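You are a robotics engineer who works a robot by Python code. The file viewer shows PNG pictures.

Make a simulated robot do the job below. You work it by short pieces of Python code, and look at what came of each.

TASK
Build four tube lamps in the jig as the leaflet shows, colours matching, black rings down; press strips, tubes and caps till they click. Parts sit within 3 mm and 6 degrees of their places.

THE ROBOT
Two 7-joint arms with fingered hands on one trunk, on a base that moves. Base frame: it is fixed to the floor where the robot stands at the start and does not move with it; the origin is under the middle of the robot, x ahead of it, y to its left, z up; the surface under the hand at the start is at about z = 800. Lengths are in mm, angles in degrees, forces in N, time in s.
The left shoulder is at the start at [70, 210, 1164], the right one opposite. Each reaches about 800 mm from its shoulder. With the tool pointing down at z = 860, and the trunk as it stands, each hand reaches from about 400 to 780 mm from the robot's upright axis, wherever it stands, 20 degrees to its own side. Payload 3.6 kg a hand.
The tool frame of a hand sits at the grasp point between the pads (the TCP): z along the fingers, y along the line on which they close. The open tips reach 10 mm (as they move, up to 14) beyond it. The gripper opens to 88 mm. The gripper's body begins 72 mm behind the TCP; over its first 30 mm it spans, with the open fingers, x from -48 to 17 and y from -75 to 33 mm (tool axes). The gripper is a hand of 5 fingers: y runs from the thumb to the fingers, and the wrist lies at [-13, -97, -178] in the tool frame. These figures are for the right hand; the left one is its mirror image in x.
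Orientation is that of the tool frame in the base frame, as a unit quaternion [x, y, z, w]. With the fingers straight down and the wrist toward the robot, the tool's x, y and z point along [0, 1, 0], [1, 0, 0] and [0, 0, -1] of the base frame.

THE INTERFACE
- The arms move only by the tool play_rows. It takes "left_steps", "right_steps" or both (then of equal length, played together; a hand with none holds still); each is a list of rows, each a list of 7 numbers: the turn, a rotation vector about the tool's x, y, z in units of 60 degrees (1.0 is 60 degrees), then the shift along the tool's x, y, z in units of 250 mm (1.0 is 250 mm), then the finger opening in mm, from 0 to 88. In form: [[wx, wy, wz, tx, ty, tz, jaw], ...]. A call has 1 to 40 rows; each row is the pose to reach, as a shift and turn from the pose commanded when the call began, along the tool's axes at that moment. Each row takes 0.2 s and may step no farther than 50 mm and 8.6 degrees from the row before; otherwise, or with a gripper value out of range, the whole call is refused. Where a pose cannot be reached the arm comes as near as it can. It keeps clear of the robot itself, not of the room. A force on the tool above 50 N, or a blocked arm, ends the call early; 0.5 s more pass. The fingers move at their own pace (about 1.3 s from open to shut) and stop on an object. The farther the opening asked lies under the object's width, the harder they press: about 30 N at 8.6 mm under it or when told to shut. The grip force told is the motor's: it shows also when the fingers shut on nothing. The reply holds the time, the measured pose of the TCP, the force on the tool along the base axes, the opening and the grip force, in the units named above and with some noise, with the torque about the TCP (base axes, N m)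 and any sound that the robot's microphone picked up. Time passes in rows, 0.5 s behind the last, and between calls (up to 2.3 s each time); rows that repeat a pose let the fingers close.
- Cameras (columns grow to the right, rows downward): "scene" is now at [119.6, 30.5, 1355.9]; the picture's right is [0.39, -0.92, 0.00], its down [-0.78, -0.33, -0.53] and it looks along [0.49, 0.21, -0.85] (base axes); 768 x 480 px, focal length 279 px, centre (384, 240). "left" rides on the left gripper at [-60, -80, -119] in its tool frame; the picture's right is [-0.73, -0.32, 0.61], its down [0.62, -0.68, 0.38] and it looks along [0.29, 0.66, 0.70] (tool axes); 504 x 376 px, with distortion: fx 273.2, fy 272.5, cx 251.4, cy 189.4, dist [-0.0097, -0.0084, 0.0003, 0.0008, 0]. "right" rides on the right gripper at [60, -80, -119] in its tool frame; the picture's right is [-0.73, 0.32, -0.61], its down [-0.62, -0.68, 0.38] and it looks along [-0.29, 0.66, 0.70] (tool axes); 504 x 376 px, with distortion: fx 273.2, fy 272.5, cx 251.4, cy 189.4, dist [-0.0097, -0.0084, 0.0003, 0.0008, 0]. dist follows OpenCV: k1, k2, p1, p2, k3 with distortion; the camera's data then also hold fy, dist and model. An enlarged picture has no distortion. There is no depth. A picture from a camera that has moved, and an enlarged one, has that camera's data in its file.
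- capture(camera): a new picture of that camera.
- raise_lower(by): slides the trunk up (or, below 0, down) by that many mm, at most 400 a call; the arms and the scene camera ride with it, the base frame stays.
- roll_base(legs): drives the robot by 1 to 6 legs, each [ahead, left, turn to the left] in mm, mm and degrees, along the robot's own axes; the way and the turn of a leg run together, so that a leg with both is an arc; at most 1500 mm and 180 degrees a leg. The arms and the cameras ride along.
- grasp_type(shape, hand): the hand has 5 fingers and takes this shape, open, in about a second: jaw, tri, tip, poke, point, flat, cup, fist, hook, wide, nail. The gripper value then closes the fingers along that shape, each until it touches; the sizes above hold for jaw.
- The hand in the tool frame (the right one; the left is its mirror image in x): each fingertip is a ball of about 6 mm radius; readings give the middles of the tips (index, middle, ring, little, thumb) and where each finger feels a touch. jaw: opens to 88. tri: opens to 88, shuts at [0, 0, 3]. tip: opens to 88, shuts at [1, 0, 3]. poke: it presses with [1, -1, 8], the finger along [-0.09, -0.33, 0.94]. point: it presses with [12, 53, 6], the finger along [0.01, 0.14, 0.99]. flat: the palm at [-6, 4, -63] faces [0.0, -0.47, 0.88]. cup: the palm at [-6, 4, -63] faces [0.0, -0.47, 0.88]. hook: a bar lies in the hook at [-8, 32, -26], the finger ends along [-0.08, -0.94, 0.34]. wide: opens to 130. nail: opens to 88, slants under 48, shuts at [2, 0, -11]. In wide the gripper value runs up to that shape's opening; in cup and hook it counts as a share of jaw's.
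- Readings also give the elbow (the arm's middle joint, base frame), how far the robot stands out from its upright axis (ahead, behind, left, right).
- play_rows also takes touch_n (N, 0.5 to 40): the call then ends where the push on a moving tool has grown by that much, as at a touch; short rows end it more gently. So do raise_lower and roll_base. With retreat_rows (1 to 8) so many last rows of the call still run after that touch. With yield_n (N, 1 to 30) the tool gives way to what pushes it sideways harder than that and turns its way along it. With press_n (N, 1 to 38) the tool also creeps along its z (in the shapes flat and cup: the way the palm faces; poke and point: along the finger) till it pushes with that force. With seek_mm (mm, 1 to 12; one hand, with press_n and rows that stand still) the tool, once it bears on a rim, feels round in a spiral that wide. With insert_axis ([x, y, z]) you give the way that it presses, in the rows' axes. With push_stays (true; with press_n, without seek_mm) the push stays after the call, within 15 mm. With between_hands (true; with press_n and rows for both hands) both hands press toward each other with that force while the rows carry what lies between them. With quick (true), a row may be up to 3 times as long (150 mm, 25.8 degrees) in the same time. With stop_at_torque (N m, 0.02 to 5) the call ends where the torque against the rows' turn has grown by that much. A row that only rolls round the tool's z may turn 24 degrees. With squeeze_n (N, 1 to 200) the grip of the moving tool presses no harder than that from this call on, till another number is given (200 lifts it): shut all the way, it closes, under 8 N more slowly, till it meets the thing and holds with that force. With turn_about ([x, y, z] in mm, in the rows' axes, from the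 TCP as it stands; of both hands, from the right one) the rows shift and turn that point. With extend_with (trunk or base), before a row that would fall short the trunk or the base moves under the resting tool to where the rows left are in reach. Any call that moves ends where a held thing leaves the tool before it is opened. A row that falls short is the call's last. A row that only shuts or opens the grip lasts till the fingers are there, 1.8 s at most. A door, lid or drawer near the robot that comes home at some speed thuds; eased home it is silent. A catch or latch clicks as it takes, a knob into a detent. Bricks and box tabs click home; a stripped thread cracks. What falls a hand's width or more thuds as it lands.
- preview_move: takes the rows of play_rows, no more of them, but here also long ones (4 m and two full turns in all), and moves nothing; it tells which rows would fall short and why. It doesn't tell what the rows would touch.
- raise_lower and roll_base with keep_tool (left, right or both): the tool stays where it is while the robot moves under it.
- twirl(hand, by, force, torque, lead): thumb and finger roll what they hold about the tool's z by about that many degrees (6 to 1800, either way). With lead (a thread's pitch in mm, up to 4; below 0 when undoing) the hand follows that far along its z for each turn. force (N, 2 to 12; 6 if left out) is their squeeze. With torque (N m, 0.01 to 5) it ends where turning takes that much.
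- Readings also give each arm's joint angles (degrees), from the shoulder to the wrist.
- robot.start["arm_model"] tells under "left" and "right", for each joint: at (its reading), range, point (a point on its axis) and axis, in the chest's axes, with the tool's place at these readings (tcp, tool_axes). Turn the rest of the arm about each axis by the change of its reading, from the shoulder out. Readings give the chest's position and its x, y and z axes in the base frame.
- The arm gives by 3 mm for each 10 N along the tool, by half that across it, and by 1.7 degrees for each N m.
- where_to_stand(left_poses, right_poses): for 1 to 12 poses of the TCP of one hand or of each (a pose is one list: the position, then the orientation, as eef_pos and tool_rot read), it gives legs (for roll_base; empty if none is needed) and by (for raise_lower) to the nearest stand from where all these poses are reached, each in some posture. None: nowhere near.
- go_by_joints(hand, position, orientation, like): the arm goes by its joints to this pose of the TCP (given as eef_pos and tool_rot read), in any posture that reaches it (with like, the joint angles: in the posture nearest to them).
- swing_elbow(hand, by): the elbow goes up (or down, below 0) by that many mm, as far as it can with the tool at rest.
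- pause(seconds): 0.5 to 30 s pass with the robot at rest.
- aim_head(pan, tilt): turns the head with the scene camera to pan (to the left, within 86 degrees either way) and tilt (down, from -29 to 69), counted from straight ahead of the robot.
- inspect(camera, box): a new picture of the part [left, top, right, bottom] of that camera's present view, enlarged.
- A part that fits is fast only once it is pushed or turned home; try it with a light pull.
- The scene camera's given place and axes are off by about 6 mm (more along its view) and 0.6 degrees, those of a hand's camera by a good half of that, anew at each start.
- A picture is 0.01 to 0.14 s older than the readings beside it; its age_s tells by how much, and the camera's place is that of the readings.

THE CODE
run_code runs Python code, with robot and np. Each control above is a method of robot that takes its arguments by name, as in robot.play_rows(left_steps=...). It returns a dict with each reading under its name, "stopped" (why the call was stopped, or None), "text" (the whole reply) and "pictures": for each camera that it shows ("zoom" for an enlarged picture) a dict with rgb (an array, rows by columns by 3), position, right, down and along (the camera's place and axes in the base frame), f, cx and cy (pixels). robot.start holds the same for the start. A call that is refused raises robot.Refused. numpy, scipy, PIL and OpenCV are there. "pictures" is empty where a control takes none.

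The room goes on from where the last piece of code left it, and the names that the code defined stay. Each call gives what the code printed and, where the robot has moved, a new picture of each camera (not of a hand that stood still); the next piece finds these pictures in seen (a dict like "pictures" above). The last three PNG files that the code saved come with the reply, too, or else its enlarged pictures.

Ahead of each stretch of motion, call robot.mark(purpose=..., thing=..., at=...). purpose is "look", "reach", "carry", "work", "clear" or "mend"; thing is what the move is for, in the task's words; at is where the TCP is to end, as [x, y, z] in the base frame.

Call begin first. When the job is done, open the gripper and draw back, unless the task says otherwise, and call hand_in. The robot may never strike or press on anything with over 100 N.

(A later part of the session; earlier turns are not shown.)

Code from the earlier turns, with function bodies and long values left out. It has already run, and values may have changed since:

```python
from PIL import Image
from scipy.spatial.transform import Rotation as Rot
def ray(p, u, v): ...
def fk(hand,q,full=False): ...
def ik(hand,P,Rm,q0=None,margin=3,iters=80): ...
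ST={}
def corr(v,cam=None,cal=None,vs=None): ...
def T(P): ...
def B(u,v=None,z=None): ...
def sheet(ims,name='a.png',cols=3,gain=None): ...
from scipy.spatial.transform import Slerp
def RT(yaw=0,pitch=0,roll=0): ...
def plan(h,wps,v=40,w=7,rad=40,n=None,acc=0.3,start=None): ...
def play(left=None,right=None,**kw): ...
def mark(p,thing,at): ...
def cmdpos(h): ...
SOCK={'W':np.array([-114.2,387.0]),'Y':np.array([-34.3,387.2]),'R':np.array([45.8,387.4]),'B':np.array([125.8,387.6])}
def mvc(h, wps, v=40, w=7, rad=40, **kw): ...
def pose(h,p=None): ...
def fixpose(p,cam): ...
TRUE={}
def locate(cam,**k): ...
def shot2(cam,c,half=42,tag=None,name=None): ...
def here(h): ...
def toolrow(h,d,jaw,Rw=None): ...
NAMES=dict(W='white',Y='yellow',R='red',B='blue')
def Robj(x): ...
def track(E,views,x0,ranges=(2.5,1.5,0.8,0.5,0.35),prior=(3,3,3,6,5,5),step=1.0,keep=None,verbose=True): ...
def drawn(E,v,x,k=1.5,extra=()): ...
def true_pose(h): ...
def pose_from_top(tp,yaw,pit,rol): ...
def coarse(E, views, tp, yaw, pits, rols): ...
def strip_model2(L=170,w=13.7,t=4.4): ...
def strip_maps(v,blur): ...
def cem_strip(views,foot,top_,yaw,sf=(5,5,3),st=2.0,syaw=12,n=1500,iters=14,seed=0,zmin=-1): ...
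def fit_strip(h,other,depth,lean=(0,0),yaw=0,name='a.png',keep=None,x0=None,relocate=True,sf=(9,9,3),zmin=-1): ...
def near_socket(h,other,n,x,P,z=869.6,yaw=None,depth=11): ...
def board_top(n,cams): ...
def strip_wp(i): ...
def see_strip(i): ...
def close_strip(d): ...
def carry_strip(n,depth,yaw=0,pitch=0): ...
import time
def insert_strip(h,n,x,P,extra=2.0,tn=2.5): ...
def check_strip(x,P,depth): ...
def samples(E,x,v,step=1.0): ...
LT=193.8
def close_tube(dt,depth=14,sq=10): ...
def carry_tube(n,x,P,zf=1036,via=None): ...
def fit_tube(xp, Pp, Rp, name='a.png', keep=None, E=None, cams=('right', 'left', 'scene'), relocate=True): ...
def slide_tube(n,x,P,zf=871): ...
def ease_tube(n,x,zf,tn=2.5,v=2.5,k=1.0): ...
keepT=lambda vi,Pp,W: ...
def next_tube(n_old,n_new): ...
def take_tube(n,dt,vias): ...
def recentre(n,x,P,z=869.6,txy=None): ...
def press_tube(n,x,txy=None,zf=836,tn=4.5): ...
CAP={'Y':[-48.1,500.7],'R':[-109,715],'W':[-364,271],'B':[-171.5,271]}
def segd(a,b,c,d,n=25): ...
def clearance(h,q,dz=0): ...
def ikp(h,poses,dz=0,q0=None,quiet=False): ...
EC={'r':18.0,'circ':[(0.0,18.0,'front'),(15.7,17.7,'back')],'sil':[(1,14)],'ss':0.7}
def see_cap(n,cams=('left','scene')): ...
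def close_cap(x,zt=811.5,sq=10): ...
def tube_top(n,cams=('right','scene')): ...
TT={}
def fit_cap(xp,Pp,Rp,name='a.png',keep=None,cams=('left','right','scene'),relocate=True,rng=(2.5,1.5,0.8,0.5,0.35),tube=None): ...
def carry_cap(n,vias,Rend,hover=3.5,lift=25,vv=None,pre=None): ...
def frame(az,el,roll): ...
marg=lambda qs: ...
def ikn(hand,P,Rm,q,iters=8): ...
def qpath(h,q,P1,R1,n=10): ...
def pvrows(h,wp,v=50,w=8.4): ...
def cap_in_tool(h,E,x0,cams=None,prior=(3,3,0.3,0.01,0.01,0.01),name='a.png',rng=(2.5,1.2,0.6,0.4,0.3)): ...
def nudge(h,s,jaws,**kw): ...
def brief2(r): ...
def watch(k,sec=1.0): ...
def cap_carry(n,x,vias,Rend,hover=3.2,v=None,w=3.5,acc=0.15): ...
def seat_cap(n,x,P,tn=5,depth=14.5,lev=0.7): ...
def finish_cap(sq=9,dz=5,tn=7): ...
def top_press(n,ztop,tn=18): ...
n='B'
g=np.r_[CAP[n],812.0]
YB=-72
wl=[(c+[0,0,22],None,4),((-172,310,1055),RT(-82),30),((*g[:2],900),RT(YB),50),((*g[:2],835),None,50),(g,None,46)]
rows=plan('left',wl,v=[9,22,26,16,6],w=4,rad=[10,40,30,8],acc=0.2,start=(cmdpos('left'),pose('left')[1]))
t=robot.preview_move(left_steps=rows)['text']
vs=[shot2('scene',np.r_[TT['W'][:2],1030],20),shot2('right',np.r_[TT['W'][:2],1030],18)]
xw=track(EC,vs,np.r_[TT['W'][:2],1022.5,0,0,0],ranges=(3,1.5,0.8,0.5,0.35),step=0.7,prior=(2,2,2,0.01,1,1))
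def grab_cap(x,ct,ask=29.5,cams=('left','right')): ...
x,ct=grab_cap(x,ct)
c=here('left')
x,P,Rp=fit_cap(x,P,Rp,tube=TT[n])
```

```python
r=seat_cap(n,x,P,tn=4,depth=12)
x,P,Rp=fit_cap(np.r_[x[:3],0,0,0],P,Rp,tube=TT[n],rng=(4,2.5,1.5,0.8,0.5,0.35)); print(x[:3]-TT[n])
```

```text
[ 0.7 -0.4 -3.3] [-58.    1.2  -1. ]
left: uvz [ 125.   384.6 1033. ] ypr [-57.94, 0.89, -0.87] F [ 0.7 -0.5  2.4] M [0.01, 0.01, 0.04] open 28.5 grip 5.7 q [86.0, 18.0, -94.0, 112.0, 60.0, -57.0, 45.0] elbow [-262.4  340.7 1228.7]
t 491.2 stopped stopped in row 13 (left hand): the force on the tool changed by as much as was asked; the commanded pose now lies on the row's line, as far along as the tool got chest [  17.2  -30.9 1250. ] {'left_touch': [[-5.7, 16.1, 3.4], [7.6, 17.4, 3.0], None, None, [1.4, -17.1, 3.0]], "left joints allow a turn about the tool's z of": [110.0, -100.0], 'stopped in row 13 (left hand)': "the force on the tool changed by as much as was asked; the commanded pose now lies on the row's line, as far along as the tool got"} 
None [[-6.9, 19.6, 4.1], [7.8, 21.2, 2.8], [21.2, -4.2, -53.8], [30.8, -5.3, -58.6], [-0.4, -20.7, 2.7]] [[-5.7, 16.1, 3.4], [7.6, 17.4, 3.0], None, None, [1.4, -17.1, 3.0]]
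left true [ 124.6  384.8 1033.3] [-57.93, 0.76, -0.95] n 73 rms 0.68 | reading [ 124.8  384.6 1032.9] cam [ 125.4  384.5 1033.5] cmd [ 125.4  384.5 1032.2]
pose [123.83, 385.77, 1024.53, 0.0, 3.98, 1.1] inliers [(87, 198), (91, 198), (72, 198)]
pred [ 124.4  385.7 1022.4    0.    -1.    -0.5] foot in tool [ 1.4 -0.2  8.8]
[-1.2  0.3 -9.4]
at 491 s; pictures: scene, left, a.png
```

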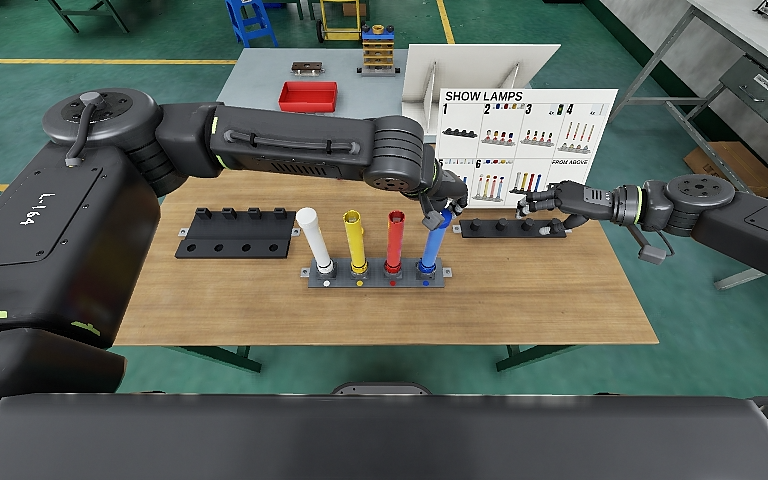

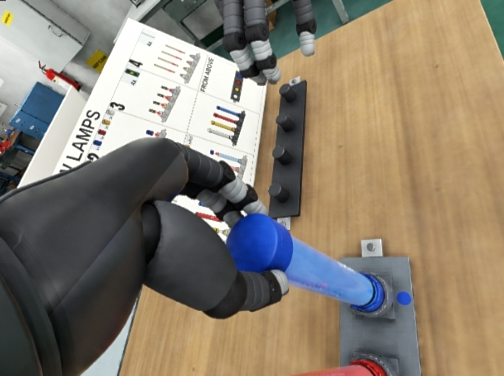

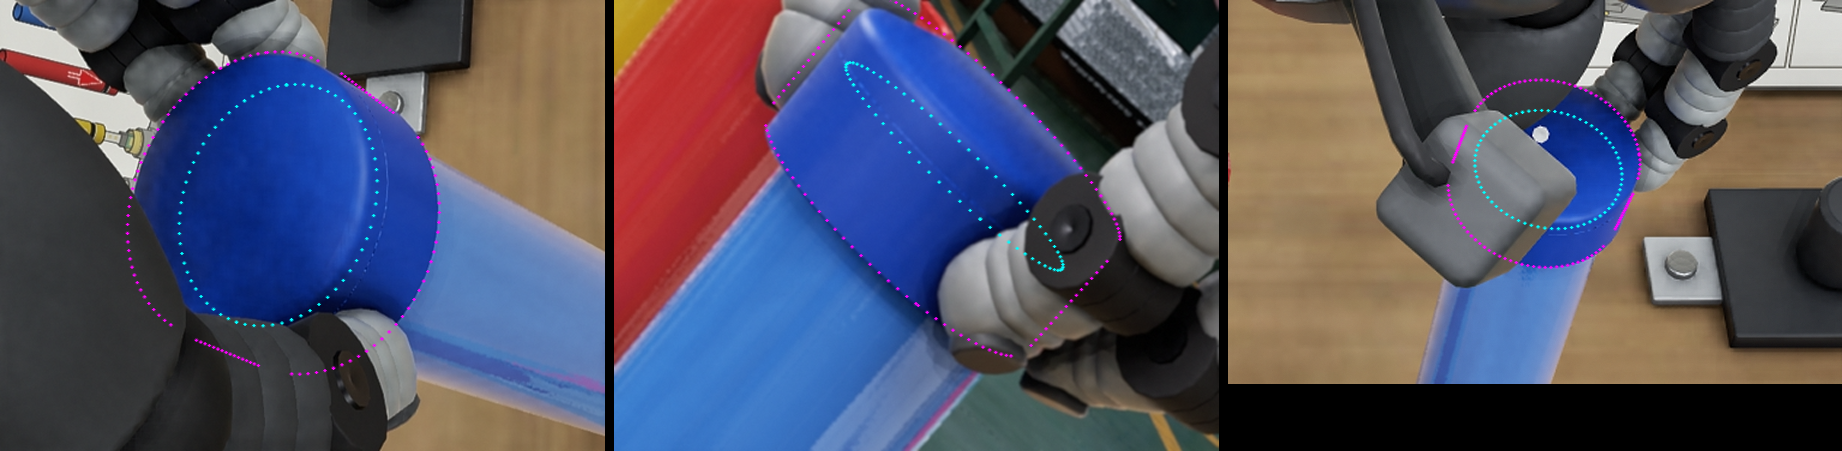

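```python
r=top_press(n,1041.8)
locate('left'); locate('right',verbose=False)
sheet([shot2('right',np.r_[TT[n][:2],1032],30)['rgb'],shot2('left',np.r_[TT[n][:2],1032],55)['rgb']],cols=2)
```

```text
left: uvz [ 124.7  383.9 1056.3] ypr [-57.98, 0.82, -0.9] F [ 0.3  0.2 -0.5] M [0.02, -0.02, 0.04] open 0.0 grip 13.7 q [88.0, 19.0, -91.0, 113.0, 63.0, -59.0, 45.0] elbow [-263.4  338.2 1242.3]
t 496.1 stopped None chest [  17.3  -30.7 1250. ] {'left_mean force': [-0.01, -0.29, 0.08], 'right_mean force': [0.12, 0.13, -0.02], "left joints allow a turn about the tool's z of": [100.0, -100.0], 'heard': 'snap'} 
[[-7.5, 1.4, 2.9], [7.6, 1.1, 1.5], [19.6, -6.4, -49.3], [29.6, -6.0, -53.9], [0.5, -2.0, 1.8]]
left: uvz [ 125.9  385.7 1050.9] ypr [-57.99, 1.11, -1.11] F [0.2 0.2 3.9] M [0.0, -0.04, 0.0] open 0.0 grip 14.1 q [87.0, 18.0, -91.0, 113.0, 62.0, -59.0, 44.0] elbow [-260.9  336.8 1236.1]
t 498.7 stopped stopped in row 11 (left hand): the force on the tool changed by as much as was asked; the commanded pose now lies on the row's line, as far along as the tool got chest [  17.4  -30.5 1249.7] {"left joints allow a turn about the tool's z of": [100.0, -100.0], 'stopped in row 11 (left hand)': "the force on the tool changed by as much as was asked; the commanded pose now lies on the row's line, as far along as the tool got"} 
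None [[-6.1, 1.9, 3.3], [7.6, 1.1, 1.5], [21.3, -4.1, -54.9], [31.4, -3.8, -58.6], [0.3, -1.7, 2.7]] None
left true [ 125.2  386.  1052.3] [-57.95, 1.01, -1.11] n 95 rms 0.62 | reading [ 125.8  385.3 1050.6] cam [ 126.4  386.9 1051.6] cmd [ 124.3  383.9 1052.2]
at 499 s; pictures: scene, left, a.png
```

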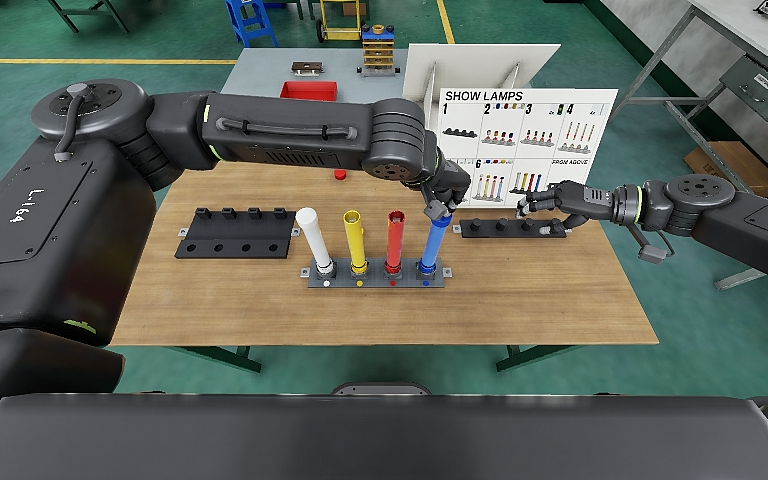

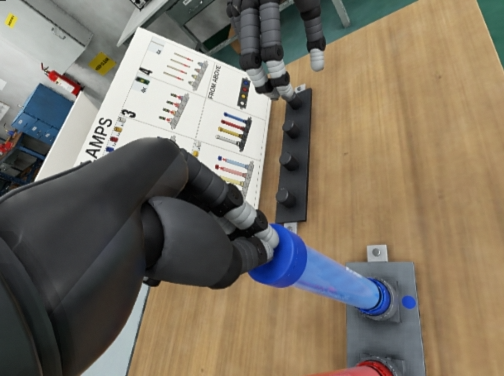

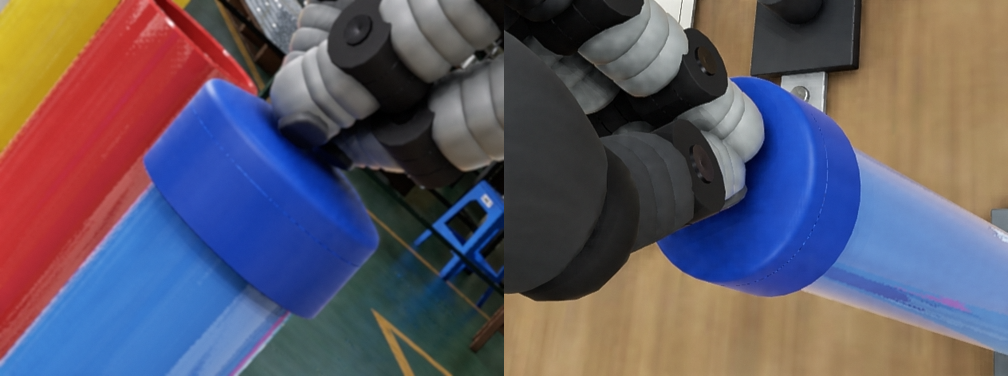

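```python
ECB={'r':18.0,'circ':[(0.0,18.0,'front'),(12.0,18.0,'front')],'sil':[(1,14)],'ss':0.7}
def cap_depth(n,cams=('right','left','scene'),name='a.png'):
    c=np.r_[TT[n][:2],1029]; vs=[shot2(k,c,{'right':30 if n in 'BR' else 18,'left':52,'scene':20}[k]) for k in cams]
    xw=track(ECB,vs,np.r_[TT[n][:2],1022.5,0,0,0],ranges=(2.5,1.5,0.8,0.5,0.35),step=0.7,prior=(2,2,2,0.01,1,1)); sheet([drawn(ECB,v,xw,k=1) for v in vs],name,cols=len(vs)); return xw
xb=cap_depth('B',('right','left')); xw=cap_depth('W',('right','scene'),'b.png')
```

```text
pose [125.51, 388.66, 1023.42, 0.0, -0.14, -0.6] inliers [(125, 184), (134, 172)]
pose [-114.72, 386.71, 1021.66, -0.0, -0.79, -0.93] inliers [(107, 188), (107, 186)]
at 499 s; pictures: a.png, b.png
```

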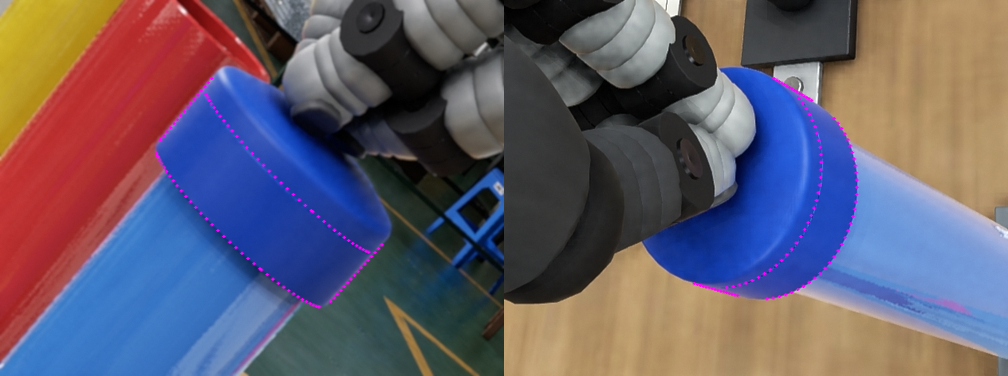

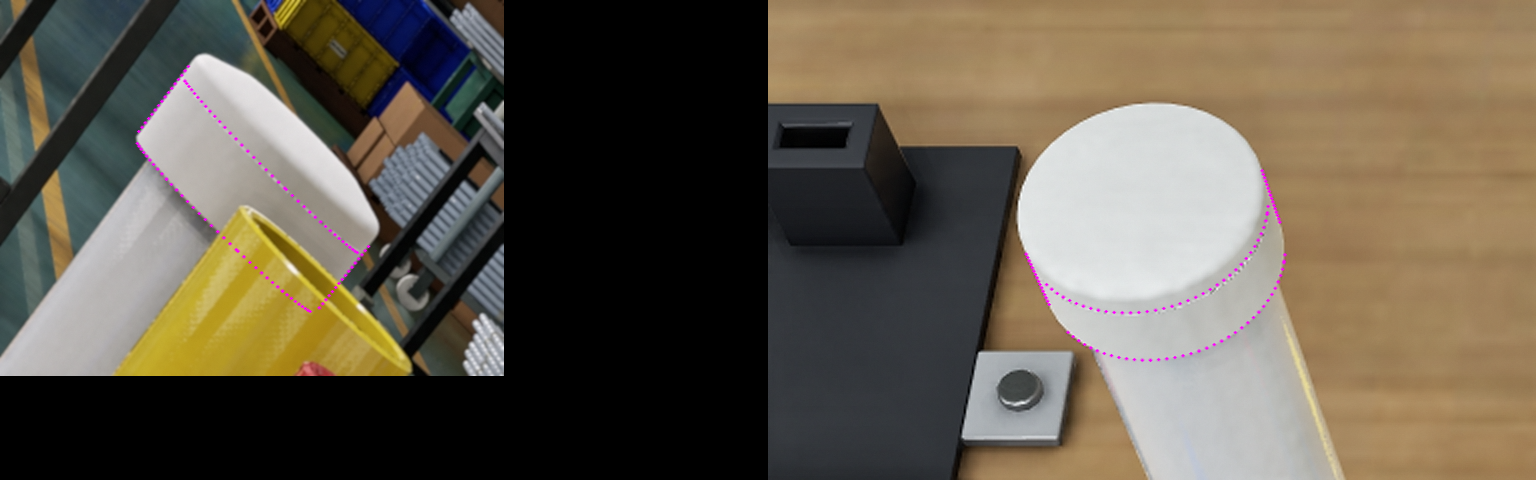

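```python
ETR={'r':14.95,'circ':[(16,15.05,'front'),(24,15.05,'front')],'sil':[(26,175)]}
def tube_pose(n,cams=('right','scene'),name='a.png'):
    s=SOCK[n][:2]; v1=[shot2(k,np.r_[s,935],{'right':62,'left':95,'scene':38}[k]) for k in cams]; v2=[shot2(k,np.r_[s,855],{'right':24,'left':30,'scene':16}[k]) for k in cams]
    xt=track(ETR,v1+v2,np.r_[s,839.8,0,0,0],ranges=(2.5,1.5,0.8,0.5,0.35),step=1.0,prior=(2,2,2,0.01,1,1)); print(n,'top',xt[:3]+Robj(xt)@[0,0,LT])
    sheet([drawn(ETR,v,xt,k=0.66 if v['cam']=='scene' else 1) for v in v1+v2],name,cols=len(cams)); return xt
xt=tube_pose('B',('right','left','scene'))
```

```text
pose [125.26, 386.45, 839.78, 0.0, 0.16, -0.58] inliers [(212, 276), (258, 270), (266, 276), (72, 276), (62, 270), (85, 276)]
B top [ 125.8  388.4 1033.6]
at 499 s; pictures: a.png
```

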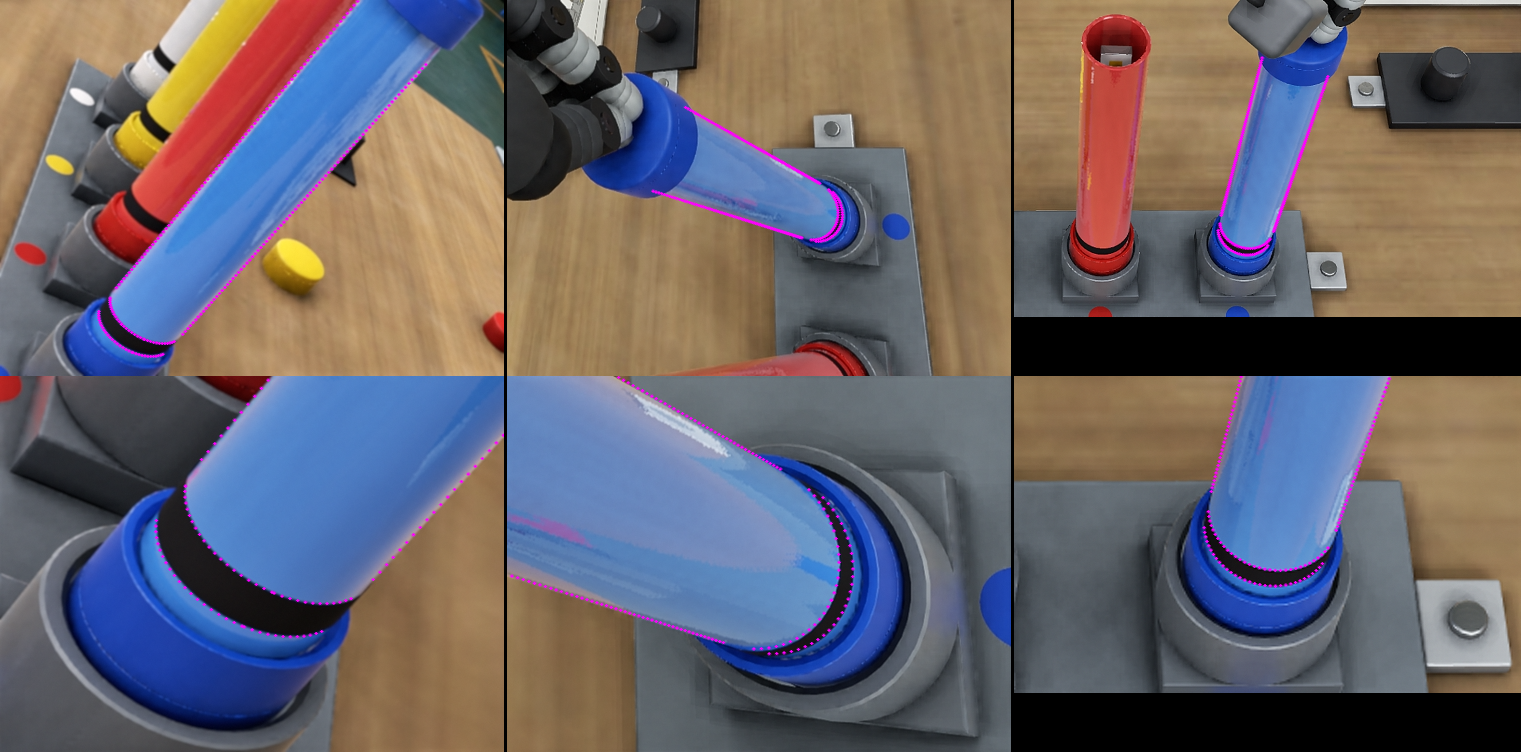

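```python
mark('work','blue cap',[*TT[n][:2],1049])
r=play(left=[toolrow('left',[0,-0.15*min(s,6),-s],0) for s in (1,2,3,4,5,6,7,8,9,10,11)],touch_n=23); print(r.get('heard'),ST['left_fingertips'])
locate('left'); locate('right',verbose=False); xb=cap_depth('B',('right','left'))
```

```text
left: uvz [ 124.5  382.2 1051.8] ypr [-58.03, 1.72, -1.05] F [ 1.2  0.1 24.1] M [-0.03, -0.1, -0.02] open 0.0 grip 13.5 q [87.0, 19.0, -91.0, 113.0, 61.0, -58.0, 45.0] elbow [-264.6  336.2 1234.4]
t 501.3 stopped None chest [  16.8  -33.7 1249.9] {'left_touch': [[-4.3, 2.3, 7.1], None, None, None, None], "left joints allow a turn about the tool's z of": [110.0, -100.0]} 
None [[-6.1, 1.9, 3.3], [7.6, 1.1, 1.5], [21.3, -4.1, -54.9], [31.4, -3.8, -58.6], [0.3, -1.7, 2.7]]
left true [ 124.3  382.2 1051.9] [-58.04, 1.69, -1.07] n 101 rms 0.68 | reading [ 124.2  382.  1051.8] cam [ 125.1  382.7 1051.9] cmd [ 124.7  383.5 1041.3]
pose [124.66, 385.32, 1023.17, -0.0, -0.26, 0.5] inliers [(118, 184), (138, 172)]
at 501 s; pictures: scene, left, a.png
```

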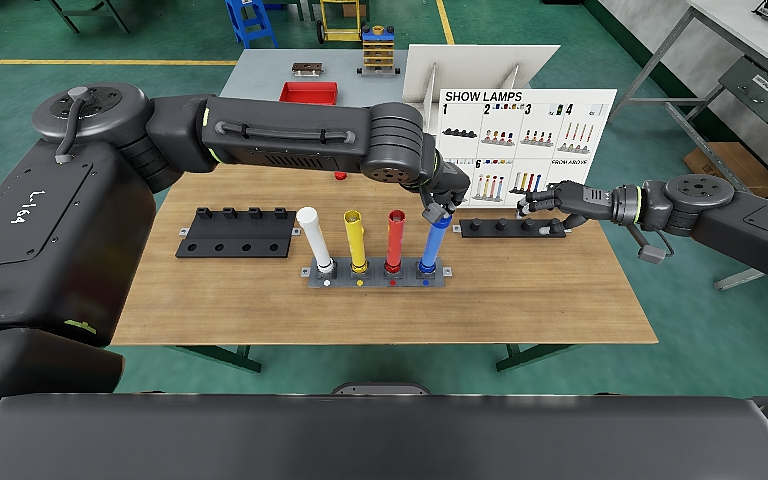

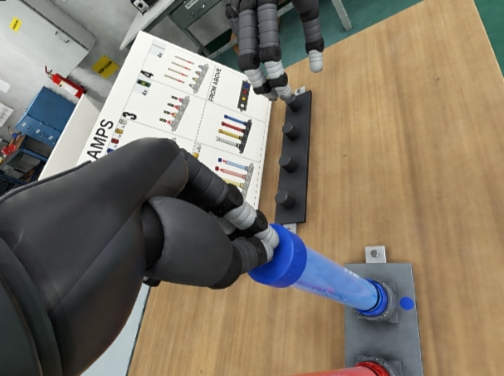

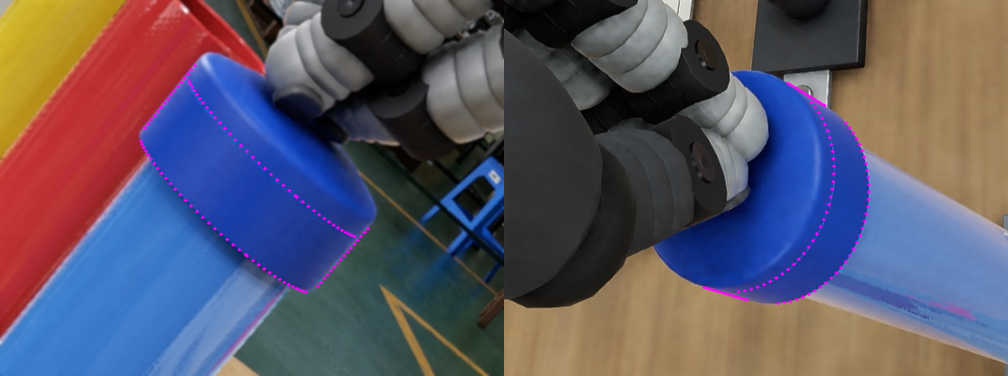

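```python
c=here('left'); tp_=true_pose('left'); print(c,tp_)
mark('work','blue cap',[*TT[n][:2],1037])
Rg=RT(-58); top=np.r_[TT[n][:2]+[0,0.3],1057.]; 
play(left=[toolrow('left',[0,0.5,8],0),toolrow('left',[0,1,15],0)]); 
off=here('left')-true_pose('left')
mvc('left',[(top+off,Rg,46),(np.r_[top[:2],1034.5]+off,None,46)],v=[2,5],w=1,rad=1)
locate('left'); locate('right',verbose=False); xb=cap_depth('B',('right','left'))
R=TRUE['left'][1][1]; ct=R.T@B(xb[:3]+[0,0,8]-true_pose('left')); print(ct)
```

```text
[ 124.7  383.5 1041.3] [ 124.3  382.2 1051.9]
left: uvz [ 124.   384.6 1055.2] ypr [-58.05, 1.1, -0.95] F [-0.1 -0.1  0.3] M [-0.01, -0.02, 0.02] open 0.0 grip 14.2 q [88.0, 19.0, -91.0, 113.0, 62.0, -59.0, 44.0] elbow [-262.5  338.5 1237. ]
t 502.2 stopped None chest [  16.1  -32.1 1250. ] {"left joints allow a turn about the tool's z of": [100.0, -100.0]} 
left: uvz [ 125.8  386.  1036.1] ypr [-58.0, -0.03, -0.01] F [-0.1  0.4  0.3] M [-0.02, -0.04, 0.0] open 44.8 grip 0.1 q [86.0, 18.0, -93.0, 112.0, 60.0, -59.0, 44.0] elbow [-257.6  338.6 1228. ]
t 504.9 stopped None chest [  16.4  -31.8 1250.1] {"left joints allow a turn about the tool's z of": [100.0, -100.0]} 
left true [ 124.6  386.2 1036.2] [-57.94, -0.12, -0.02] n 81 rms 0.66 | reading [ 125.8  385.9 1036.2] cam [ 125.9  386.1 1035.6] cmd [ 125.4  385.9 1034.9]
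pose [124.77, 386.14, 1023.46, 0.0, 0.03, 0.01] inliers [(109, 184), (139, 170)]
[-0.1  0.1  4.7]
at 505 s; pictures: scene, left, a.png
```

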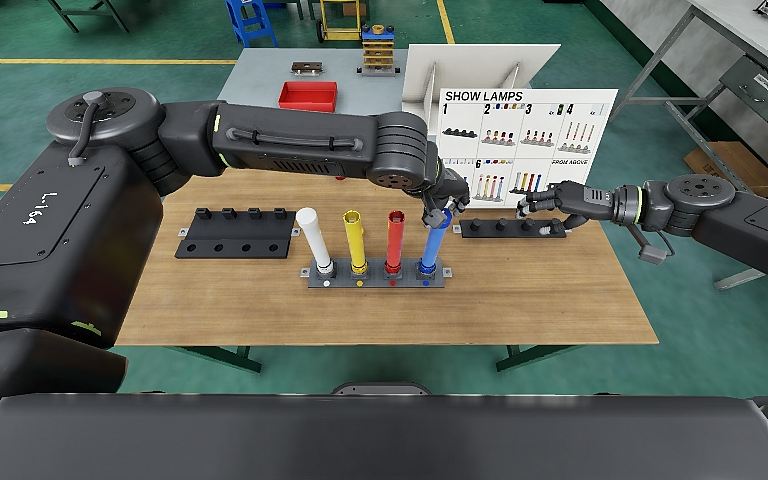

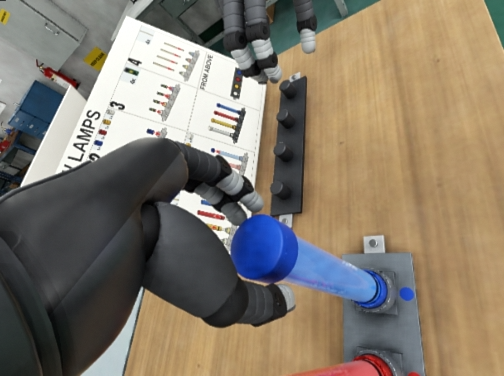

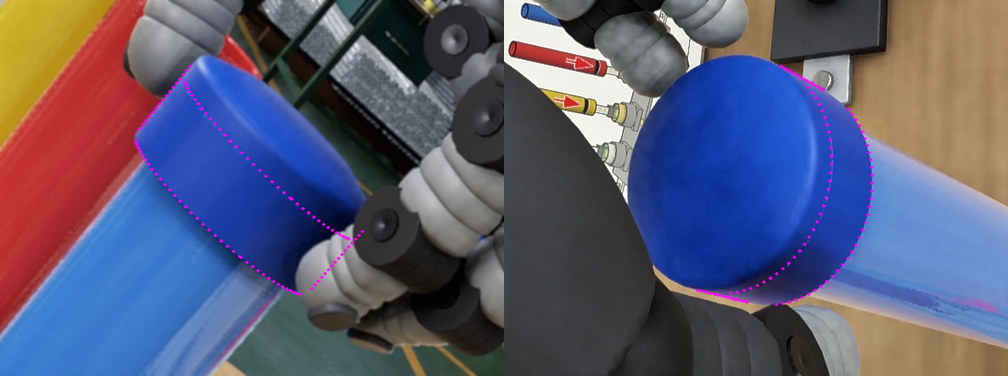

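```python
nudge('left',[0,0,1.2],[41,0],squeeze_n=7)
r=play(left=[toolrow('left',[0,0,s],0) for s in (0.8,1.6,2.4,3.2,4.0)],touch_n=5); print(r.get('heard'),ST['left_fingertips'])
locate('left'); locate('right',verbose=False); xb=cap_depth('B',('right','left'),'b.png'); xt=tube_pose('B',('right','left','scene'))
```

```text
left: uvz [ 123.8  385.4 1035.1] ypr [-57.98, -0.04, 0.03] F [ 0.6  0.5 -0.1] M [-0.03, 0.01, 0.01] open 29.0 grip 7.2 q [86.0, 18.0, -93.0, 112.0, 60.0, -59.0, 44.0] elbow [-258.7  338.9 1225.4]
t 506.5 stopped None chest [  16.4  -31.8 1250.1] {'left_touch': [[-5.8, 17.3, 4.1], [7.1, 16.6, 2.6], None, None, [0.9, -16.9, 2.7]], "left joints allow a turn about the tool's z of": [110.0, -100.0]} 
left: uvz [ 125.9  385.7 1038.7] ypr [-57.94, -0.1, 0.03] F [-0.5  0.1 -1.3] M [-0.01, 0.02, -0.03] open 27.8 grip 6.4 q [86.0, 18.0, -92.0, 112.0, 60.0, -60.0, 44.0] elbow [-258.2  339.9 1229.8]
t 507.9 stopped None chest [  16.3  -31.6 1250.1] {'left_touch': [[-5.8, 15.7, 3.5], [7.5, 17.2, 2.3], None, None, [0.5, -18.1, 2.1]], "left joints allow a turn about the tool's z of": [100.0, -90.0]} 
None [[-8.1, 20.7, 4.0], [8.7, 21.8, 2.7], [20.4, -4.6, -54.6], [30.1, -6.0, -58.5], [-0.8, -21.6, 2.4]]
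left true [ 125.   385.5 1038.6] [-57.93, -0.11, -0.04] n 92 rms 0.67 | reading [ 126.1  386.  1039.2] cam [ 125.4  384.6 1037.3] cmd [ 125.   386.  1037.8]
pose [124.53, 386.82, 1026.75, 0.0, 6.43, 4.61] inliers [(69, 184), (62, 170)]
pose [125.41, 386.77, 842.99, -0.0, 0.01, 0.29] inliers [(195, 276), (247, 270), (262, 276), (57, 276), (124, 270), (101, 276)]
B top [ 125.4  385.8 1036.8]
at 508 s; pictures: scene, left, b.png, a.png
```

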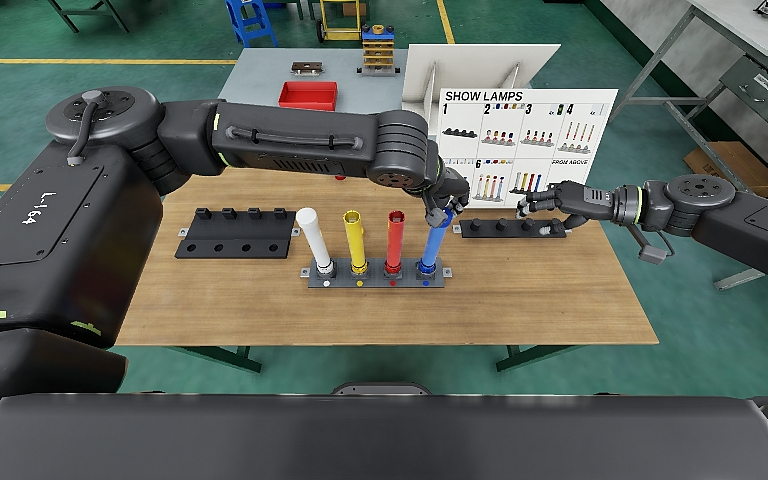

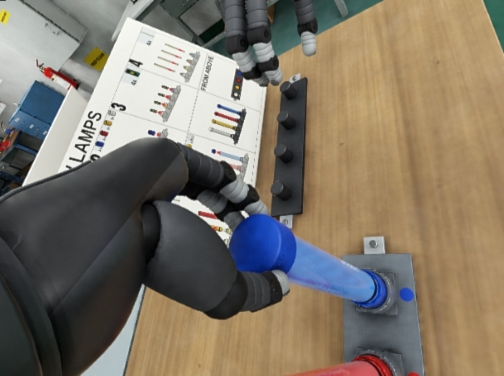

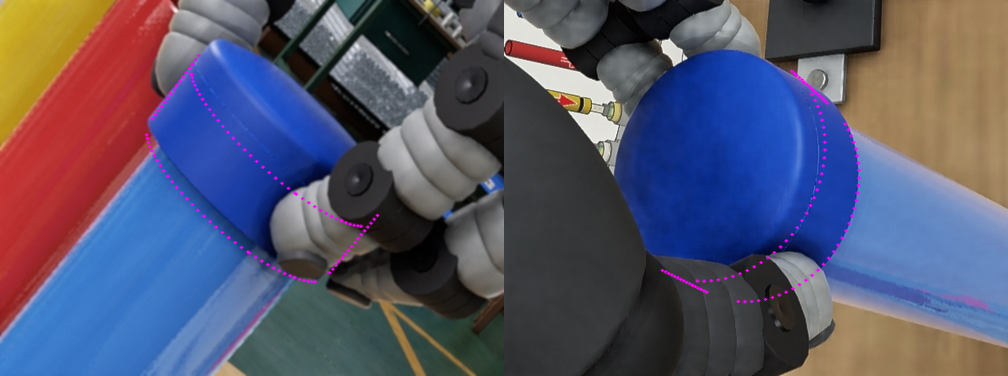

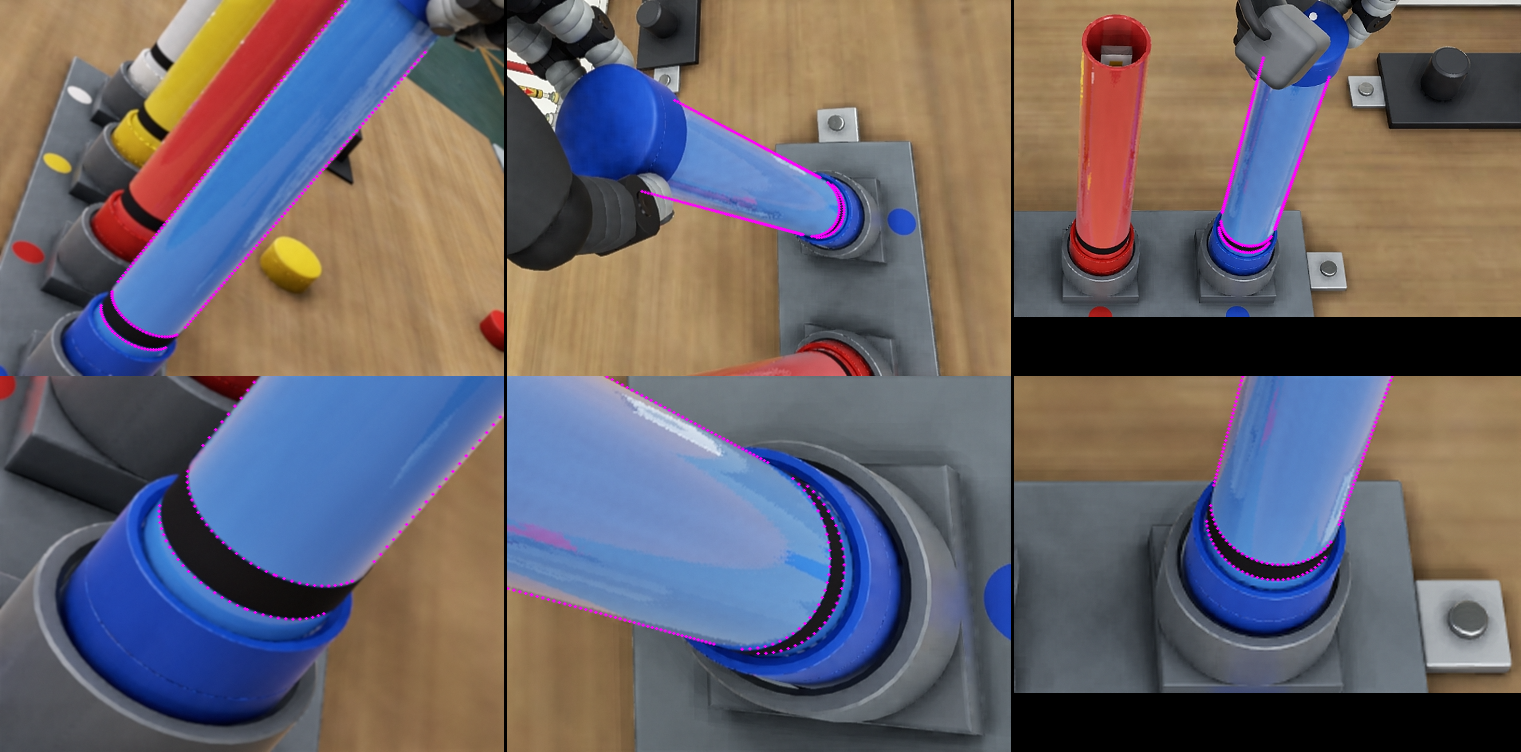

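```python
r=play(left=[toolrow('left',[0,0,-s],0) for s in (1,2,3,4,5)],touch_n=2.5)
c=here('left'); mark('clear','blue cap',[c[0],c[1],1072])
play(left=[toolrow('left',[0,0,0],38),toolrow('left',[0,0,0],48),toolrow('left',[0,0,1],48)])
n='Y'; g=np.r_[CAP[n],812.0]; YY=-103; mark('reach','yellow cap',g)
wl=[([c[0],c[1],1078],RT(-58),48),((-20,490,1072),RT(-88),50),((-48,508,990),RT(YY),50),((-48,504,900),RT(YY),50)]
ikp('left',[(w_[0],w_[1]) for w_ in wl]+[(g,RT(YY))])
rows=plan('left',wl,v=[10,28,24,18],w=4,rad=[14,45,25],acc=0.2,start=(cmdpos('left'),pose('left')[1])); print(len(rows))
t=robot.preview_move(left_steps=rows)['text']; print(t[:200]); assert t.startswith('every')
```

```text
left: uvz [ 125.1  384.7 1034.7] ypr [-57.93, -0.05, 0.0] F [0.3 0.2 0.1] M [-0.0, -0.01, -0.03] open 27.8 grip 7.3 q [86.0, 18.0, -92.0, 112.0, 60.0, -60.0, 44.0] elbow [-254.4  341.1 1228.2]
t 509.9 stopped stopped in row 5 (left hand): the force on the tool changed by as much as was asked; the commanded pose now lies on the row's line, as far along as the tool got chest [  16.4  -31.8 1250.1] {'left_touch': [[-6.3, 15.4, 4.1], [6.6, 17.5, 2.8], None, None, [1.3, -18.3, 2.4]], "left joints allow a turn about the tool's z of": [100.0, -100.0], 'stopped in row 5 (left hand)': "the force on the tool changed by as much as was asked; the commanded pose now lies on the row's line, as far along as the tool got"} 
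left: uvz [ 125.   386.2 1033.5] ypr [-57.93, -0.05, 0.06] F [-0.1  0.5  0.2] M [-0.01, -0.01, -0.01] open 47.9 grip 0.1 q [86.0, 18.0, -92.0, 112.0, 60.0, -59.0, 44.0] elbow [-257.8  337.4 1224.5]
t 512.0 stopped None chest [  16.3  -31.7 1250.1] {"left joints allow a turn about the tool's z of": [100.0, -100.0]} 
   [ 125.  386. 1078.] [-58.  -0.   0.] [ 90.  18. -89. 112.  66. -62.  42.] err 0.0 elb [-256.  339. 1251.] clr ('thumb', 15) ('thumb', 45) minJ6 60
   [ -20  490 1072] [-88.  -0.   0.] [ 84.  34. -81.  89. 106. -64. -37.] err 0.0 elb [-338.  308. 1227.] clr ('thumb', 35) ('thumb', 87) minJ6 55
   [-48 508 990] [-103.   -0.    0.] [ 75.  30. -81.  74. 111. -70. -66.] err 0.1 elb [-318.  311. 1185.] clr ('cam', 78) ('cam', 78) minJ6 65
   [-48 504 900] [-103.   -0.    0.] [ 67.  27. -83.  67. 109. -65. -74.] err 0.1 elb [-303.  304. 1144.] clr ('cam', 38) ('cam', 38) minJ6 65
   [-48. 501. 812.] [-103.   -0.    0.] [ 59.  20. -83.  52. 109. -61. -86.] err 0.1 elb [-268.  297. 1103.] clr ('fore', 27) ('fore', 27) minJ6 61
24
every row is in reach
left fingertips at the last pose, as now bent (base frame): [[440.0, 215.0, 896.0], [455.0, 217.0, 897.0], [463.0, 254.0, 947.0], [472.0, 257.0, 953.0], [437.0, 275.0, 897.0]]
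at 512 s; pictures: scene, left
```

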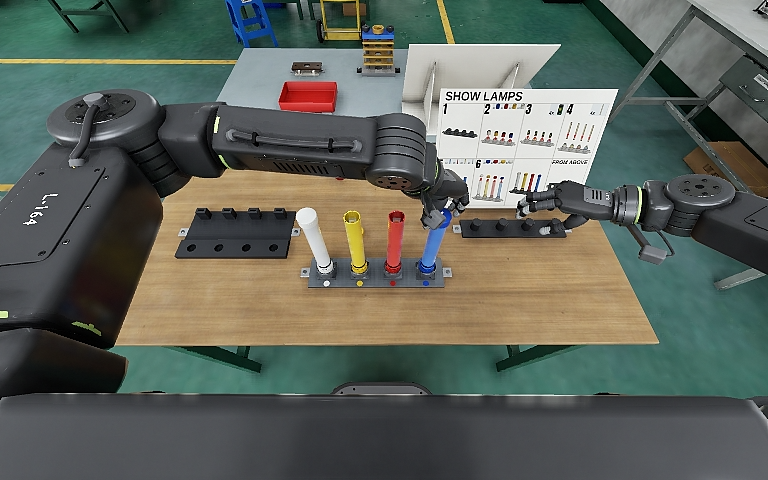

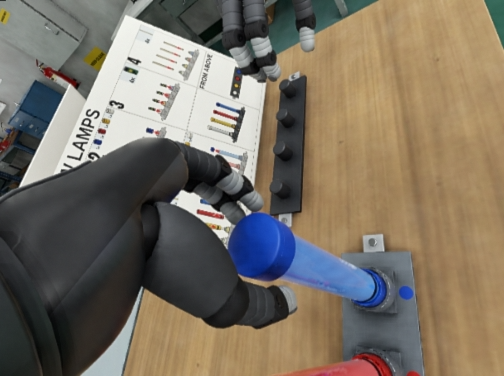

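```python
ST0=dict(ST); A0=np.r_[ST['robot x, y, heading'][:2],0.]
def with_stand(du,dv,dth,dz):
    Rr=Rot.from_euler('z',dth,degrees=True).as_matrix()
    ST['chest axes']=(Rr@np.array(ST0['chest axes']).T).T.tolist(); ST['chest position']=(A0+B(np.array([du,dv,0.]))+Rr@(np.array(ST0['chest position'])-A0)+[0,0,dz]).tolist()
def restore(): ST['chest axes']=ST0['chest axes']; ST['chest position']=ST0['chest position']
def solve(P,R,q):
    Rc=np.array(ST['chest axes']).T; c=np.array(ST['chest position']); P0,R0=fk('left',q); P1=Rc.T@(B(np.array(P,float))-c); R1=Rc.T@R; sl=Slerp([0,1],Rot.from_matrix([R0,R1]))
    for t in (0.25,0.5,0.75,1): q,e,_=ik('left',P0+(P1-P0)*t,sl(t).as_matrix(),q,iters=15)
    return q,e
t0=time.time(); out=[]; qS=np.array([84,50,-88,110,90,-55,0.])
for du in (-60,-130,-200):
  for dv in (40,70):
    for dth in (0,-15,-28):
      for dz in (0,-80):
        with_stand(du,dv,dth,dz); res=[]
        for P,yaws in ((CAP['R']+[811],(-30,-45,-60)),(list(CAP['Y'])+[811],(-100,-108)),((45,386,1033),(-60,-75,-90)),((-35,386,1033),(-60,-75,-90))):
            b=[]
            for yw in yaws:
                q,e=solve(P,RT(yw),qS); sc=min(marg(q[None]),q[3]-35,abs(q[5])-10,clearance('left',q)[1]/3 if P[2]<900 else 99) if e<1 else -e
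                b.append((round(sc,1),yw,q.round().tolist(),clearance('left',q)))
            res.append(max(b))
        out.append((min(r_[0] for r_ in res),du,dv,dth,dz,res))
restore(); out.sort(key=lambda o:-o[0]); print(time.time()-t0)
for o in out[:7]:
    print(o[:5]); [print('    ',r_) for r_ in o[5]]
```

```text
5.489441871643066
(15.0, -60, 70, 0, -80)
     (np.float64(15.2), -30, [72.0, 16.0, -92.0, 50.0, 75.0, -37.0, 9.0], ('fore', 107))
     (15.0, -108, [67.0, 27.0, -90.0, 83.0, 104.0, -56.0, -63.0], ('cam', 45))
     (np.float64(22.9), -90, [92.0, 23.0, -84.0, 119.0, 90.0, -58.0, 7.0], ('thumb', 11))
     (np.float64(16.5), -90, [91.0, 39.0, -83.0, 127.0, 96.0, -59.0, -1.0], ('thumb', 11))
(15.0, -130, 40, -15, -80)
     (np.float64(21.1), -30, [72.0, 29.0, -92.0, 56.0, 68.0, -37.0, 23.0], ('fore', 132))
     (15.0, -108, [67.0, 36.0, -89.0, 85.0, 103.0, -51.0, -56.0], ('cam', 45))
     (np.float64(22.5), -90, [92.0, 29.0, -85.0, 116.0, 86.0, -58.0, 15.0], ('thumb', 11))
     (np.float64(16.8), -90, [92.0, 45.0, -84.0, 127.0, 90.0, -59.0, 9.0], ('thumb', 11))
(15.0, -200, 40, -28, 0)
     (np.float64(16.5), -30, [63.0, 33.0, -92.0, 52.0, 59.0, -29.0, 37.0], ('fore', 146))
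     (15.0, -108, [59.0, 39.0, -90.0, 79.0, 102.0, -39.0, -56.0], ('cam', 45))
     (np.float64(27.2), -90, [84.0, 34.0, -91.0, 116.0, 69.0, -54.0, 26.0], ('thumb', 11))
     (np.float64(15.0), -90, [83.0, 50.0, -91.0, 129.0, 69.0, -53.0, 23.0], ('thumb', 11))
(15.0, -200, 40, -28, -80)
     (np.float64(29.1), -30, [71.0, 41.0, -92.0, 67.0, 58.0, -39.0, 41.0], ('fore', 160))
     (15.0, -108, [67.0, 45.0, -90.0, 91.0, 100.0, -44.0, -46.0], ('cam', 45))
     (np.float64(21.4), -90, [93.0, 34.0, -86.0, 116.0, 81.0, -60.0, 24.0], ('thumb', 11))
     (np.float64(15.0), -90, [93.0, 50.0, -85.0, 129.0, 84.0, -60.0, 21.0], ('thumb', 11))
(15.0, -200, 70, -15, -80)
     (np.float64(24.1), -30, [72.0, 22.0, -93.0, 59.0, 58.0, -41.0, 37.0], ('fore', 157))
     (15.0, -108, [68.0, 27.0, -91.0, 84.0, 97.0, -48.0, -45.0], ('cam', 45))
     (np.float64(22.2), -90, [93.0, 15.0, -86.0, 108.0, 81.0, -59.0, 22.0], ('thumb', 11))
     (np.float64(21.1), -90, [93.0, 30.0, -85.0, 123.0, 83.0, -59.0, 21.0], ('thumb', 11))
(np.float64(11.3), -130, 70, -15, 0)
     (np.float64(18.4), -30, [64.0, 26.0, -93.0, 53.0, 60.0, -29.0, 30.0], ('fore', 138))
     (14.7, -108, [59.0, 33.0, -92.0, 81.0, 100.0, -43.0, -60.0], ('cam', 44))
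     (np.float64(22.8), -90, [84.0, 29.0, -91.0, 121.0, 70.0, -54.0, 23.0], ('thumb', 11))
     (np.float64(11.3), -90, [83.0, 45.0, -91.0, 133.0, 72.0, -53.0, 17.0], ('thumb', 11))
(np.float64(11.2), -130, 70, -15, -80)
     (np.float64(29.0), -30, [71.0, 34.0, -93.0, 68.0, 59.0, -39.0, 35.0], ('fore', 152))
     (15.0, -108, [67.0, 39.0, -91.0, 93.0, 99.0, -48.0, -50.0], ('cam', 45))
     (np.float64(22.1), -90, [93.0, 29.0, -85.0, 121.0, 83.0, -59.0, 22.0], ('thumb', 11))
     (np.float64(11.2), -90, [92.0, 45.0, -84.0, 133.0, 87.0, -59.0, 16.0], ('thumb', 11))
at 512 s; pictures: none, as the robot has not moved
```

```python
with_stand(-170,50,-22,0)
q=ikp('left',[((105,364,1080),RT(-80)),((-20,490,1072),RT(-92)),((-48,508,990),RT(-105)),((-48,501,812),RT(-105)),((-48,505,990),RT(-105)),((-40,460,1072),RT(-92)),((-35,386,1066),RT(-85)),((-35,386,1033),RT(-85)),((-35,386,1075),RT(-85)),((-90,560,1060),RT(-55)),((-109,715,880),RT(-30)),((-109,715,811),RT(-30)),((-90,650,960),RT(-40)),((0,480,1072),RT(-65)),((45,386,1066),RT(-75)),((45,386,1033),RT(-75))],q0=ST['left_joint angles'])
restore()
ps=corr(fixpose(robot.capture(camera='scene')['pictures']['scene'],'scene'))
for uv in ((78,288),(20,370),(260,372)):
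    o,d=ray(ps,*uv); print(uv,T(o+d*(0-o[2])/d[2]))
st=robot.start['pictures']['scene']; Image.fromarray(st['rgb']).save('b.png')
```

```text
[ 105  364 1080] [-80.  -0.   0.] [ 90.  18. -89. 112.  67. -62.  42.] err 0.0 elb [-266.  463. 1252.] clr ('thumb', 12) ('thumb', 45) minJ6 60
   [ -20  490 1072] [-92.  -0.   0.] [ 86.  44. -86. 107.  93. -56.  -8.] err 0.0 elb [-404.  455. 1239.] clr ('thumb', 36) ('thumb', 89) minJ6 55
   [-48 508 990] [-105.   -0.    0.] [ 76.  45. -86.  99. 101. -54. -37.] err 0.1 elb [-413.  448. 1197.] clr ('cam', 81) ('cam', 81) minJ6 54
   [-48 501 812] [-105.   -0.    0.] [ 58.  36. -91.  80.  99. -40. -53.] err 0.0 elb [-380.  428. 1113.] clr ('cam', 39) ('cam', 39) minJ6 40
   [-48 505 990] [-105.   -0.    0.] [ 76.  45. -87.  99. 100. -53. -36.] err 0.2 elb [-414.  448. 1198.] clr ('cam', 39) ('cam', 79) minJ6 40
   [ -40  460 1072] [-92.  -0.   0.] [ 87.  48. -86. 116.  90. -55.  -2.] err 0.1 elb [-428.  448. 1240.] clr ('thumb', 67) ('thumb', 68) minJ6 53
   [ -35  386 1066] [-85.  -0.   0.] [ 87.  47. -88. 132.  72. -57.  27.] err 0.1 elb [-419.  451. 1240.] clr ('thumb', 35) ('thumb', 35) minJ6 55
   [ -35  386 1033] [-85.  -0.   0.] [ 83.  47. -91. 131.  66. -55.  28.] err 0.0 elb [-419.  449. 1222.] clr ('thumb', 11) ('thumb', 11) minJ6 55
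   [ -35  386 1075] [-85.  -0.   0.] [ 88.  47. -87. 132.  74. -58.  27.] err 0.0 elb [-419.  451. 1245.] clr ('thumb', 13) ('thumb', 43) minJ6 55
   [ -90  560 1060] [-55.  -0.   0.] [ 86.  55. -88. 112.  70. -57.  30.] err 0.3 elb [-458.  434. 1240.] clr ('thumb', 39) ('thumb', 122) minJ6 57
   [-109  715  880] [-30.  -0.   0.] [ 70.  36. -92.  64.  59. -38.  37.] err 0.0 elb [-369.  449. 1159.] clr ('cam', 110) ('fore', 165) minJ6 38
   [-109  715  811] [-30.  -0.   0.] [ 64.  29. -93.  51.  60. -29.  32.] err 0.1 elb [-337.  440. 1124.] clr ('fore', 141) ('fore', 141) minJ6 29
   [-90 650 960] [-40.  -0.   0.] [ 77.  45. -91.  89.  59. -48.  38.] err 0.2 elb [-414.  447. 1197.] clr ('cam', 123) ('cam', 123) minJ6 31
   [   0  480 1072] [-65.  -0.   0.] [ 88.  40. -88. 116.  67. -61.  38.] err 0.0 elb [-386.  460. 1243.] clr ('thumb', 64) ('thumb', 64) minJ6 49
   [  45  386 1066] [-75.  -0.   0.] [ 87.  30. -89. 122.  63. -63.  45.] err 0.1 elb [-329.  467. 1239.] clr ('thumb', 32) ('thumb', 35) minJ6 61
   [  45  386 1033] [-75.  -0.   0.] [ 84.  30. -91. 121.  57. -61.  46.] err 0.0 elb [-329.  466. 1220.] clr ('thumb', 11) ('thumb', 11) minJ6 61
(78, 288) [-1628.9   671.5     0. ]
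(20, 370) [-1667.4   265.8     0. ]
(260, 372) [-550.1  252.     0. ]
at 512 s; pictures: b.png
```

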